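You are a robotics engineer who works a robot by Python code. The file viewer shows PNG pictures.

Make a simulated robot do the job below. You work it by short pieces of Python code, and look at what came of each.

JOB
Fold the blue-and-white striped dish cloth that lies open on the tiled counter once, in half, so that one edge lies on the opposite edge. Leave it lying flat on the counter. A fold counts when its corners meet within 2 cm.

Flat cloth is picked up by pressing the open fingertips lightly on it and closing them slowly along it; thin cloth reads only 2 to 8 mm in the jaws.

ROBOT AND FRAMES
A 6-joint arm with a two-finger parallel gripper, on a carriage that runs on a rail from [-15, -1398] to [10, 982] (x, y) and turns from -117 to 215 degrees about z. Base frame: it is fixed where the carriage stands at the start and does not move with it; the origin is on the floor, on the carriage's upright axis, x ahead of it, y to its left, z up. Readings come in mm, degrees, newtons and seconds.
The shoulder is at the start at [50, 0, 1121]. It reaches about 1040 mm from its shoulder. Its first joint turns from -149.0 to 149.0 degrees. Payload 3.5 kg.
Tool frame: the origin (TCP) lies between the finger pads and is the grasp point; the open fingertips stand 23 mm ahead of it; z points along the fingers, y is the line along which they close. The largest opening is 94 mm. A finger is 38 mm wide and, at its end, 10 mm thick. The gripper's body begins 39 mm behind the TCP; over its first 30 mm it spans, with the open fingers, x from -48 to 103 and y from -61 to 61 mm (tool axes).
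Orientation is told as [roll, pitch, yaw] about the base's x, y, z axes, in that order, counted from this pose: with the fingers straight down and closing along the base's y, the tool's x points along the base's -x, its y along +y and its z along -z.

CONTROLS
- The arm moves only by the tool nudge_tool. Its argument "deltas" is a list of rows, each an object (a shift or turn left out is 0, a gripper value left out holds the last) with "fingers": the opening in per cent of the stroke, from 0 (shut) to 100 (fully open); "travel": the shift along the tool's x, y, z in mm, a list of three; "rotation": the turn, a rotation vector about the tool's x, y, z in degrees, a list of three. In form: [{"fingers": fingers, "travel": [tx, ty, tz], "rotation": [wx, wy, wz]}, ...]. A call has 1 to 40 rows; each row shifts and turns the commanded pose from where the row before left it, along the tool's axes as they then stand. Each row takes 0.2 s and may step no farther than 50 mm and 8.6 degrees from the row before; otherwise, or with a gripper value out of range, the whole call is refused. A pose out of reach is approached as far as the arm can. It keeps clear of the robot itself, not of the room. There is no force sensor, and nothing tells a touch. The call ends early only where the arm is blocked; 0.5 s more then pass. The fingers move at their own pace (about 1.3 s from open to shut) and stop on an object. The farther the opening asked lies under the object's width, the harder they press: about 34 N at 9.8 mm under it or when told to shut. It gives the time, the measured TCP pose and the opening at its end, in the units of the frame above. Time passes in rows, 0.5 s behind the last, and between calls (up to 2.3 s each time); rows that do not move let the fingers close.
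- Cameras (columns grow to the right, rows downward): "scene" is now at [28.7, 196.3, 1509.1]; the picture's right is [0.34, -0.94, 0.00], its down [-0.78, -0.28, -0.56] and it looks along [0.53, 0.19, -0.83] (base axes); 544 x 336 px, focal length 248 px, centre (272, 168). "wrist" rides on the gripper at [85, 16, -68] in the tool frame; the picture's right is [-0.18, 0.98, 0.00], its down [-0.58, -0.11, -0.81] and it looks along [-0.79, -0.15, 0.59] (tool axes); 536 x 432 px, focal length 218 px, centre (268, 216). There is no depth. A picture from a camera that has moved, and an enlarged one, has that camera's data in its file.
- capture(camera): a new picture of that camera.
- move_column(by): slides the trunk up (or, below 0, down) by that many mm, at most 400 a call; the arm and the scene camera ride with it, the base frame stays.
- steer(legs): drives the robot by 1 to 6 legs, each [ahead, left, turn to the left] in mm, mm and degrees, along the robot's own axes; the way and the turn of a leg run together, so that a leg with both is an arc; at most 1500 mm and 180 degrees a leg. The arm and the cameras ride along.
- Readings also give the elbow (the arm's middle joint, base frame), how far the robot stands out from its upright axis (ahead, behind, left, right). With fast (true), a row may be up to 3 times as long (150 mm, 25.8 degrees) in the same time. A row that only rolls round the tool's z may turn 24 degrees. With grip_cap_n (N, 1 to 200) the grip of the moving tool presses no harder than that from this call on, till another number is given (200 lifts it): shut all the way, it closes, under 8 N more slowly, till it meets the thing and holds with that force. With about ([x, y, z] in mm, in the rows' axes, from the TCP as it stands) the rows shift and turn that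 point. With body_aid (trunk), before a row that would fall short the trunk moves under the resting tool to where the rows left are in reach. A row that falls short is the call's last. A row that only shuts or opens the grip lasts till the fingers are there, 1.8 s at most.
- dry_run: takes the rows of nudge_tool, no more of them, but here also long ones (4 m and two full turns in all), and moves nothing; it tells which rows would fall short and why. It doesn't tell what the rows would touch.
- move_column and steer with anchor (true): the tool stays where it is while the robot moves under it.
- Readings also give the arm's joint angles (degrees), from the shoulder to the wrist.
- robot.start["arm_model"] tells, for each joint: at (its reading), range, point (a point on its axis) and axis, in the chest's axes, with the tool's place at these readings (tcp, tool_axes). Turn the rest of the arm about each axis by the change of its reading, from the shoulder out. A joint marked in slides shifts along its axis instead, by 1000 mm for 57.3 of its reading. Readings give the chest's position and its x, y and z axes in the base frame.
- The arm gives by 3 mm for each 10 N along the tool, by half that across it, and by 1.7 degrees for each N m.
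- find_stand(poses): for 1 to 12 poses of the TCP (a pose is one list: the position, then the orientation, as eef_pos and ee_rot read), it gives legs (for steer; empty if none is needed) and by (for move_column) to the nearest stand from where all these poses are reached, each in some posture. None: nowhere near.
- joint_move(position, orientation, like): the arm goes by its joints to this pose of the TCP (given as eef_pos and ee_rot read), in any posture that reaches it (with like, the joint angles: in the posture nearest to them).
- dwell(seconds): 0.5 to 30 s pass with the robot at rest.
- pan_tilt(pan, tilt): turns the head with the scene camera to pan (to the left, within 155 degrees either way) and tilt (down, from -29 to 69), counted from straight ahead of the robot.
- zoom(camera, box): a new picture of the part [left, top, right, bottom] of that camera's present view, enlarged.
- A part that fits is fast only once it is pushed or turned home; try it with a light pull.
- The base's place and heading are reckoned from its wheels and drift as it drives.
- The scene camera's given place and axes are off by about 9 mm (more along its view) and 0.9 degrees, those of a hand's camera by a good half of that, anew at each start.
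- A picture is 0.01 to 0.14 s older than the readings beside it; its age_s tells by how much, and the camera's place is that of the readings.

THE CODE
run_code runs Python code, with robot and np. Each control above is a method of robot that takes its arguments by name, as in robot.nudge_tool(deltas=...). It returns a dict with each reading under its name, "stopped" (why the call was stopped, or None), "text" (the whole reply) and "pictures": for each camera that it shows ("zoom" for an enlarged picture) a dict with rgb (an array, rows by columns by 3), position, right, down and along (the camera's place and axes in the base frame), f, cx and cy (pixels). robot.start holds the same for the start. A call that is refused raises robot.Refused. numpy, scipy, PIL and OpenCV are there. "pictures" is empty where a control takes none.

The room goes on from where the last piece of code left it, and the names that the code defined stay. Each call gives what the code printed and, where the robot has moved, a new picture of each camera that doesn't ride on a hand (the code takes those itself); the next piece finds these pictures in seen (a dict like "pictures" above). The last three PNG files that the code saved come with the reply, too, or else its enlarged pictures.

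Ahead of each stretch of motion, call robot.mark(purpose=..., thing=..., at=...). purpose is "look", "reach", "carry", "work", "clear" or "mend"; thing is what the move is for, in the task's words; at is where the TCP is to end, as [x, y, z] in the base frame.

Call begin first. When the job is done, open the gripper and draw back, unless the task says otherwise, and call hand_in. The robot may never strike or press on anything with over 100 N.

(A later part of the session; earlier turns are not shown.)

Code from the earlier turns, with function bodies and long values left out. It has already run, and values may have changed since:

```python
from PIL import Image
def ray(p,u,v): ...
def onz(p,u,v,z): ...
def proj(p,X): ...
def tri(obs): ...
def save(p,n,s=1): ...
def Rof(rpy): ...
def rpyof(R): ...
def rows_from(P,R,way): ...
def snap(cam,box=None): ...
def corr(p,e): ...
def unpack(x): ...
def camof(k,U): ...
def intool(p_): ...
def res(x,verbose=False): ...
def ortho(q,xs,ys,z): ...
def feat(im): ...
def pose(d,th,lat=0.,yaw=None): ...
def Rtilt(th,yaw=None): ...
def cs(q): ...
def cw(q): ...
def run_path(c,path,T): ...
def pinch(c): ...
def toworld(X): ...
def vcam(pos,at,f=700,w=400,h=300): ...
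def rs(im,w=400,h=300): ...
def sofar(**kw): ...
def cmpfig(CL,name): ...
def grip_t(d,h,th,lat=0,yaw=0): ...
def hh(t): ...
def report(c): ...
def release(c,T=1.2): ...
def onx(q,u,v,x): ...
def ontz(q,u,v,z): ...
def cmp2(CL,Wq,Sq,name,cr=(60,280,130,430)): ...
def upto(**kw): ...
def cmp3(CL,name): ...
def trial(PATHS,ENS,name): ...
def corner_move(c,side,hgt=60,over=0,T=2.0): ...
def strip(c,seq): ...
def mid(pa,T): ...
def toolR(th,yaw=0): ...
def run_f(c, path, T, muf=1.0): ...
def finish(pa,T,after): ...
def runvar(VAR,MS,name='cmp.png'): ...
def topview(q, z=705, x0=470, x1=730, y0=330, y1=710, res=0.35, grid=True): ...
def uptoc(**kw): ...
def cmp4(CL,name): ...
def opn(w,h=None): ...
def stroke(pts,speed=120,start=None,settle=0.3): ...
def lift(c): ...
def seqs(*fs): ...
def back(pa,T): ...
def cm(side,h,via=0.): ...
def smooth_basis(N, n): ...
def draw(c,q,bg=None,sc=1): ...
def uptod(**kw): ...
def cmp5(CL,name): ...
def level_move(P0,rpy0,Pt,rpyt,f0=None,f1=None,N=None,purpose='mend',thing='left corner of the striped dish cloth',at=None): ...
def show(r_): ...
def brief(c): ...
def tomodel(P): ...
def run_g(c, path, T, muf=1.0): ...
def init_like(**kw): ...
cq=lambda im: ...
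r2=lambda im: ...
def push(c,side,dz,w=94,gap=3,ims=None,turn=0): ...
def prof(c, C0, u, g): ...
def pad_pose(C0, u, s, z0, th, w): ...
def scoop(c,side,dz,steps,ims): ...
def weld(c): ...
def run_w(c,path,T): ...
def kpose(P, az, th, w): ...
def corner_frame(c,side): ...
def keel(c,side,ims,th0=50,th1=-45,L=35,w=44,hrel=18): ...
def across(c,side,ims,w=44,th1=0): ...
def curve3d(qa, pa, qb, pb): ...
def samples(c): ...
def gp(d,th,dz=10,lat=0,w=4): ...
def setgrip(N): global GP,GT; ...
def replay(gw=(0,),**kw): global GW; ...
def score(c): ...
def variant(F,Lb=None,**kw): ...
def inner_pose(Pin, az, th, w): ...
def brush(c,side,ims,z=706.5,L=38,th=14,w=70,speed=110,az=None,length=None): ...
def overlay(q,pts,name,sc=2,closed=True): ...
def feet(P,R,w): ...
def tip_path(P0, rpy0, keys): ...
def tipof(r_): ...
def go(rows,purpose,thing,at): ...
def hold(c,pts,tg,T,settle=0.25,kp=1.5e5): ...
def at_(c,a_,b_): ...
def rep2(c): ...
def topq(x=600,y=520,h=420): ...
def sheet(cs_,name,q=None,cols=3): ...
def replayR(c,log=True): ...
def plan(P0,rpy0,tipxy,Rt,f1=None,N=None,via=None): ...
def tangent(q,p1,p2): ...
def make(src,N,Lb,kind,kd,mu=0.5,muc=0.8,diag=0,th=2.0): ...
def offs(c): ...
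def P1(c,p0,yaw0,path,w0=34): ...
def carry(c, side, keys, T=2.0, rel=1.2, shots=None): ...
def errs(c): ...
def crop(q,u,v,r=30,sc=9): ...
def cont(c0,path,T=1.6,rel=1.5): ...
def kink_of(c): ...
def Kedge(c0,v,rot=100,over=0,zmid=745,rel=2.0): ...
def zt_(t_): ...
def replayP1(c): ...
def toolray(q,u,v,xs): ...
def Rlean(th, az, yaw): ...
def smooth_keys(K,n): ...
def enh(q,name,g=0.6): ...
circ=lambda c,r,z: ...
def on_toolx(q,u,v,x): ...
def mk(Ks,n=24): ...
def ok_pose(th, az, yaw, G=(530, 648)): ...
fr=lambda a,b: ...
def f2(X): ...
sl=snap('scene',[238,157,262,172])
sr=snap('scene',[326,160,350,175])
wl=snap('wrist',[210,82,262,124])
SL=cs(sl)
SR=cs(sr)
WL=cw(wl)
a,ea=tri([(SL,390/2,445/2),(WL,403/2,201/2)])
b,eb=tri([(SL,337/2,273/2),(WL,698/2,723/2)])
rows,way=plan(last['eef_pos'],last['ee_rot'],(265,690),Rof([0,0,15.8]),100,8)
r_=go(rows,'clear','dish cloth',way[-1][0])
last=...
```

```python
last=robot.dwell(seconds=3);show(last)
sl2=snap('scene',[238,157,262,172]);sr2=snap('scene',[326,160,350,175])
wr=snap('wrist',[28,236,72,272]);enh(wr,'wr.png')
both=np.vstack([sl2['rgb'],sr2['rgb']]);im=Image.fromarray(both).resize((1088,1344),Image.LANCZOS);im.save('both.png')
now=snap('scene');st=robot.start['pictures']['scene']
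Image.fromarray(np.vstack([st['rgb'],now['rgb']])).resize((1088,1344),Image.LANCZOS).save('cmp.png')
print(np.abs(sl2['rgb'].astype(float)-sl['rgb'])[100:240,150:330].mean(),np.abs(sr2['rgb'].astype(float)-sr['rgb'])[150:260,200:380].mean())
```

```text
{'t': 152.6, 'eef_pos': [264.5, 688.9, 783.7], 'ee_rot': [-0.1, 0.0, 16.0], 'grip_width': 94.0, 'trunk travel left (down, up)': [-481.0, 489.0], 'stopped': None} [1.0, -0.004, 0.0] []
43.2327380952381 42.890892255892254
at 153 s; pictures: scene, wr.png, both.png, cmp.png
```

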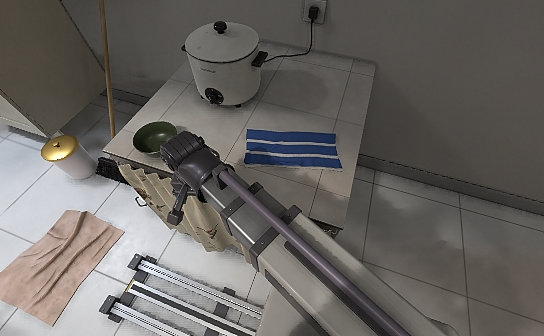

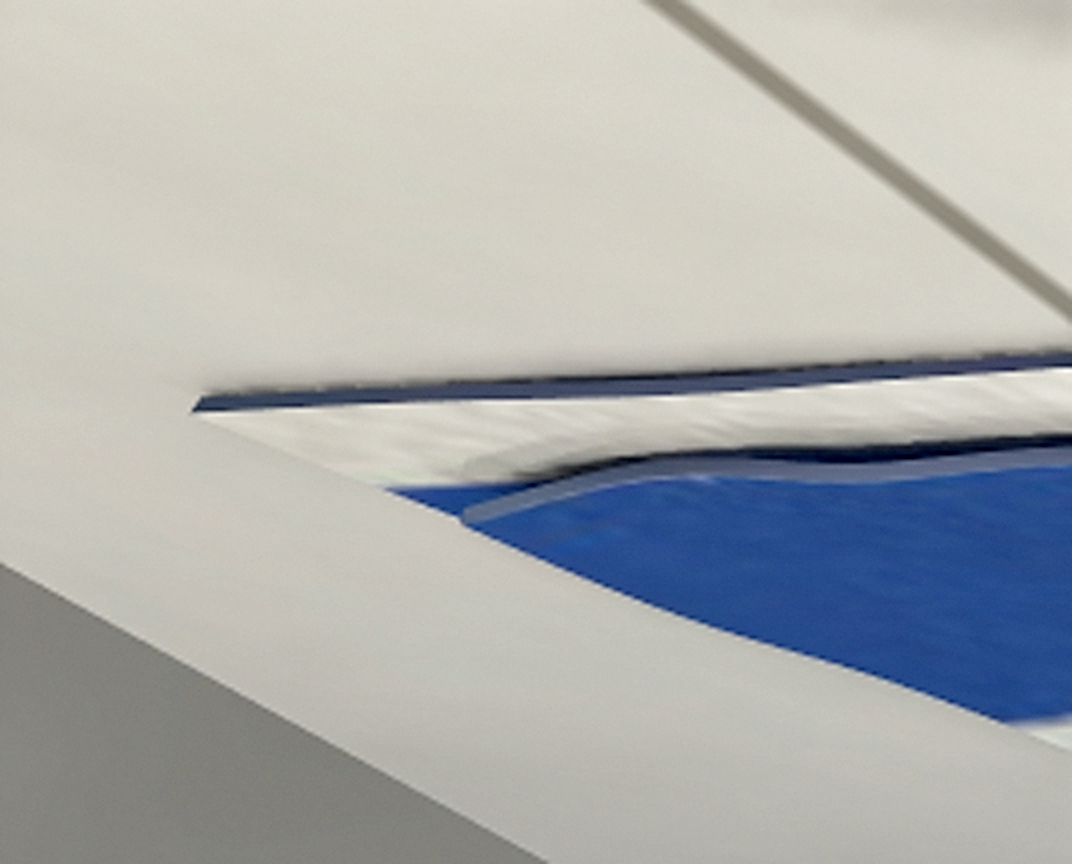

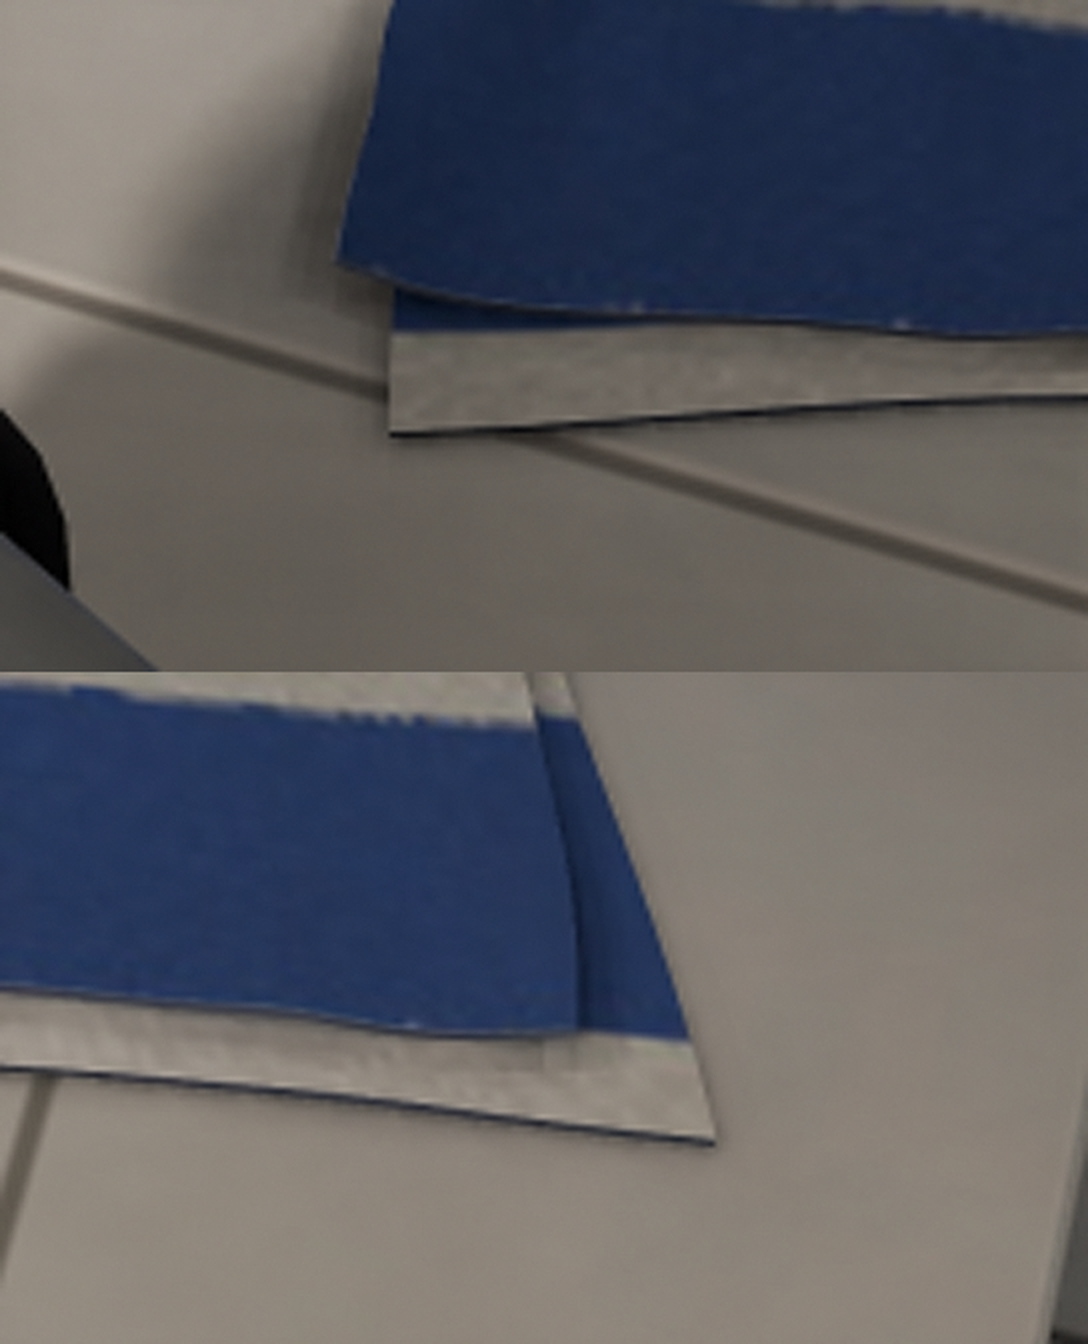

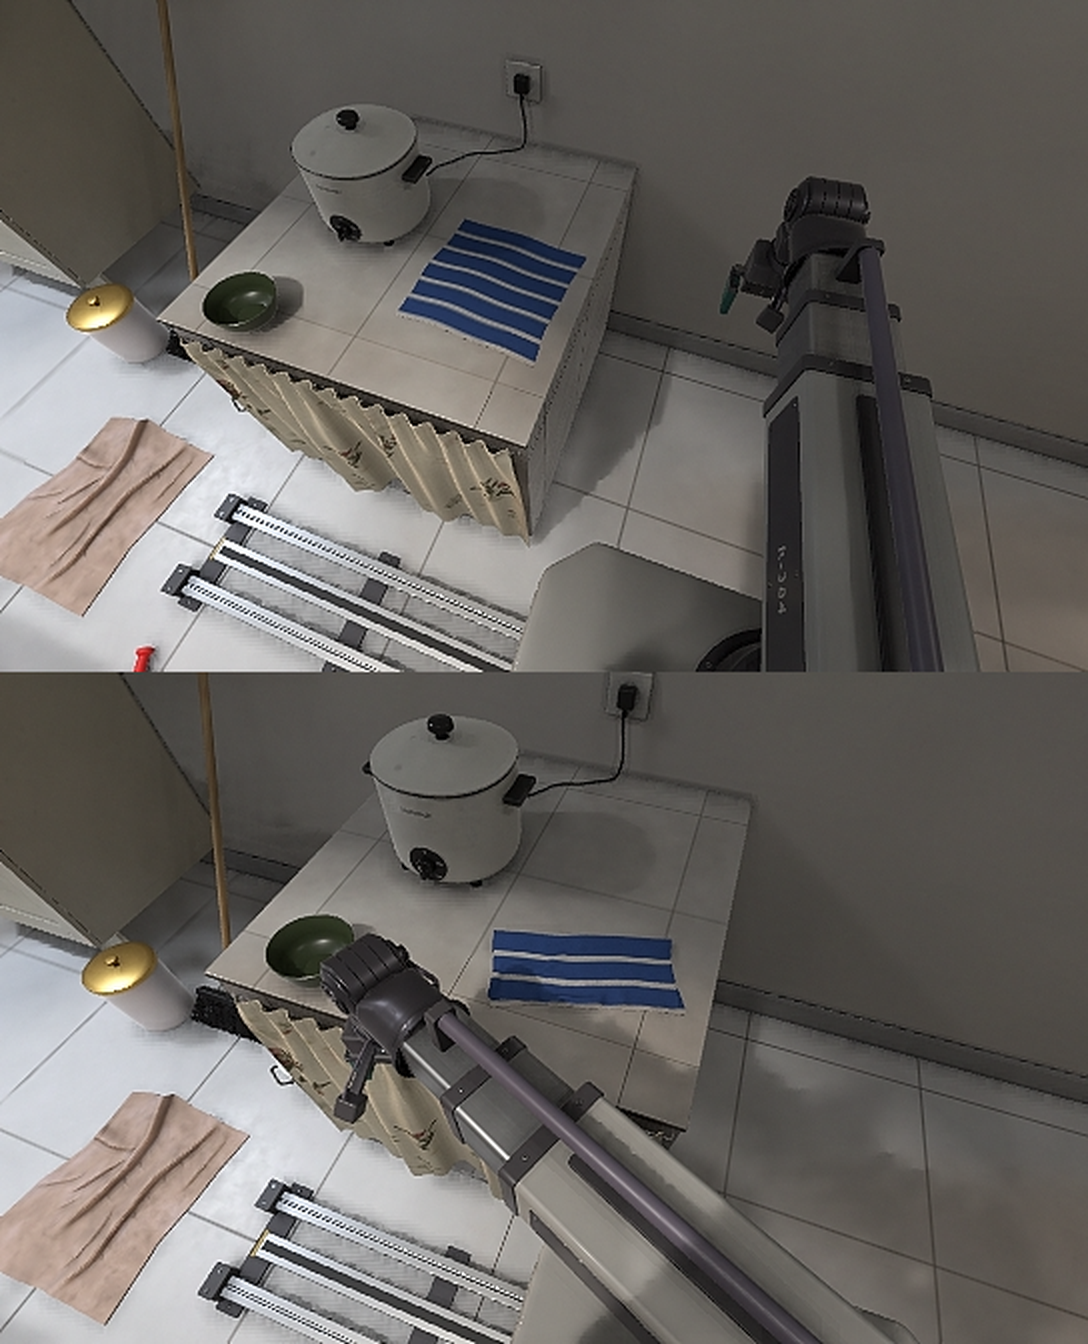

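```python
WR=cw(wr);SR2=cs(sr2);SL2=cs(sl2)
a,ea=tri([(SR2,717/2,(1143-672)/2),(WR,197/2,403/2)]);b,eb=tri([(SR2,580/2,(1032-672)/2),(WR,462/2,517/2)])
print('NR',a.round(1),ea,'FR',b.round(1),eb,'gap',np.linalg.norm(a-b))
A_=onz(SL2,390/2,435/2,700.7);print('left',[(z,round(float(np.linalg.norm(onz(SL2,337/2,263/2,z)-A_)),1)) for z in (706,708,710)])
st=dict(robot.start['pictures']['scene']);S0=cs(st)
n0=[onz(S0,398/2,315/2,701),onz(S0,535/2,364/2,701)];print('start near corners',np.round(n0,0),np.degrees(np.arctan2(*(n0[0]-n0[1])[[1,0]])))
print('now',A_.round(0),a.round(0),np.degrees(np.arctan2(*(A_-a)[[1,0]])))
```

```text
NR [509.6 357.9 698.5] [0.3099933940231378, 0.30999339402289977] FR [514.5 373.2 703.4] [0.2746667377041591, 0.27466673770420824] gap 16.820962000045203
left [(706, 18.4), (708, 17.8), (710, 17.5)]
start near corners [[502. 665. 701.]
 [485. 366. 701.]] 86.80440831550516
now [423. 650. 701.] [510. 358. 698.] 106.47226957288946
at 153 s; pictures: none, as the robot has not moved
```

Request:
hand_in()

```text
Handed in.
```

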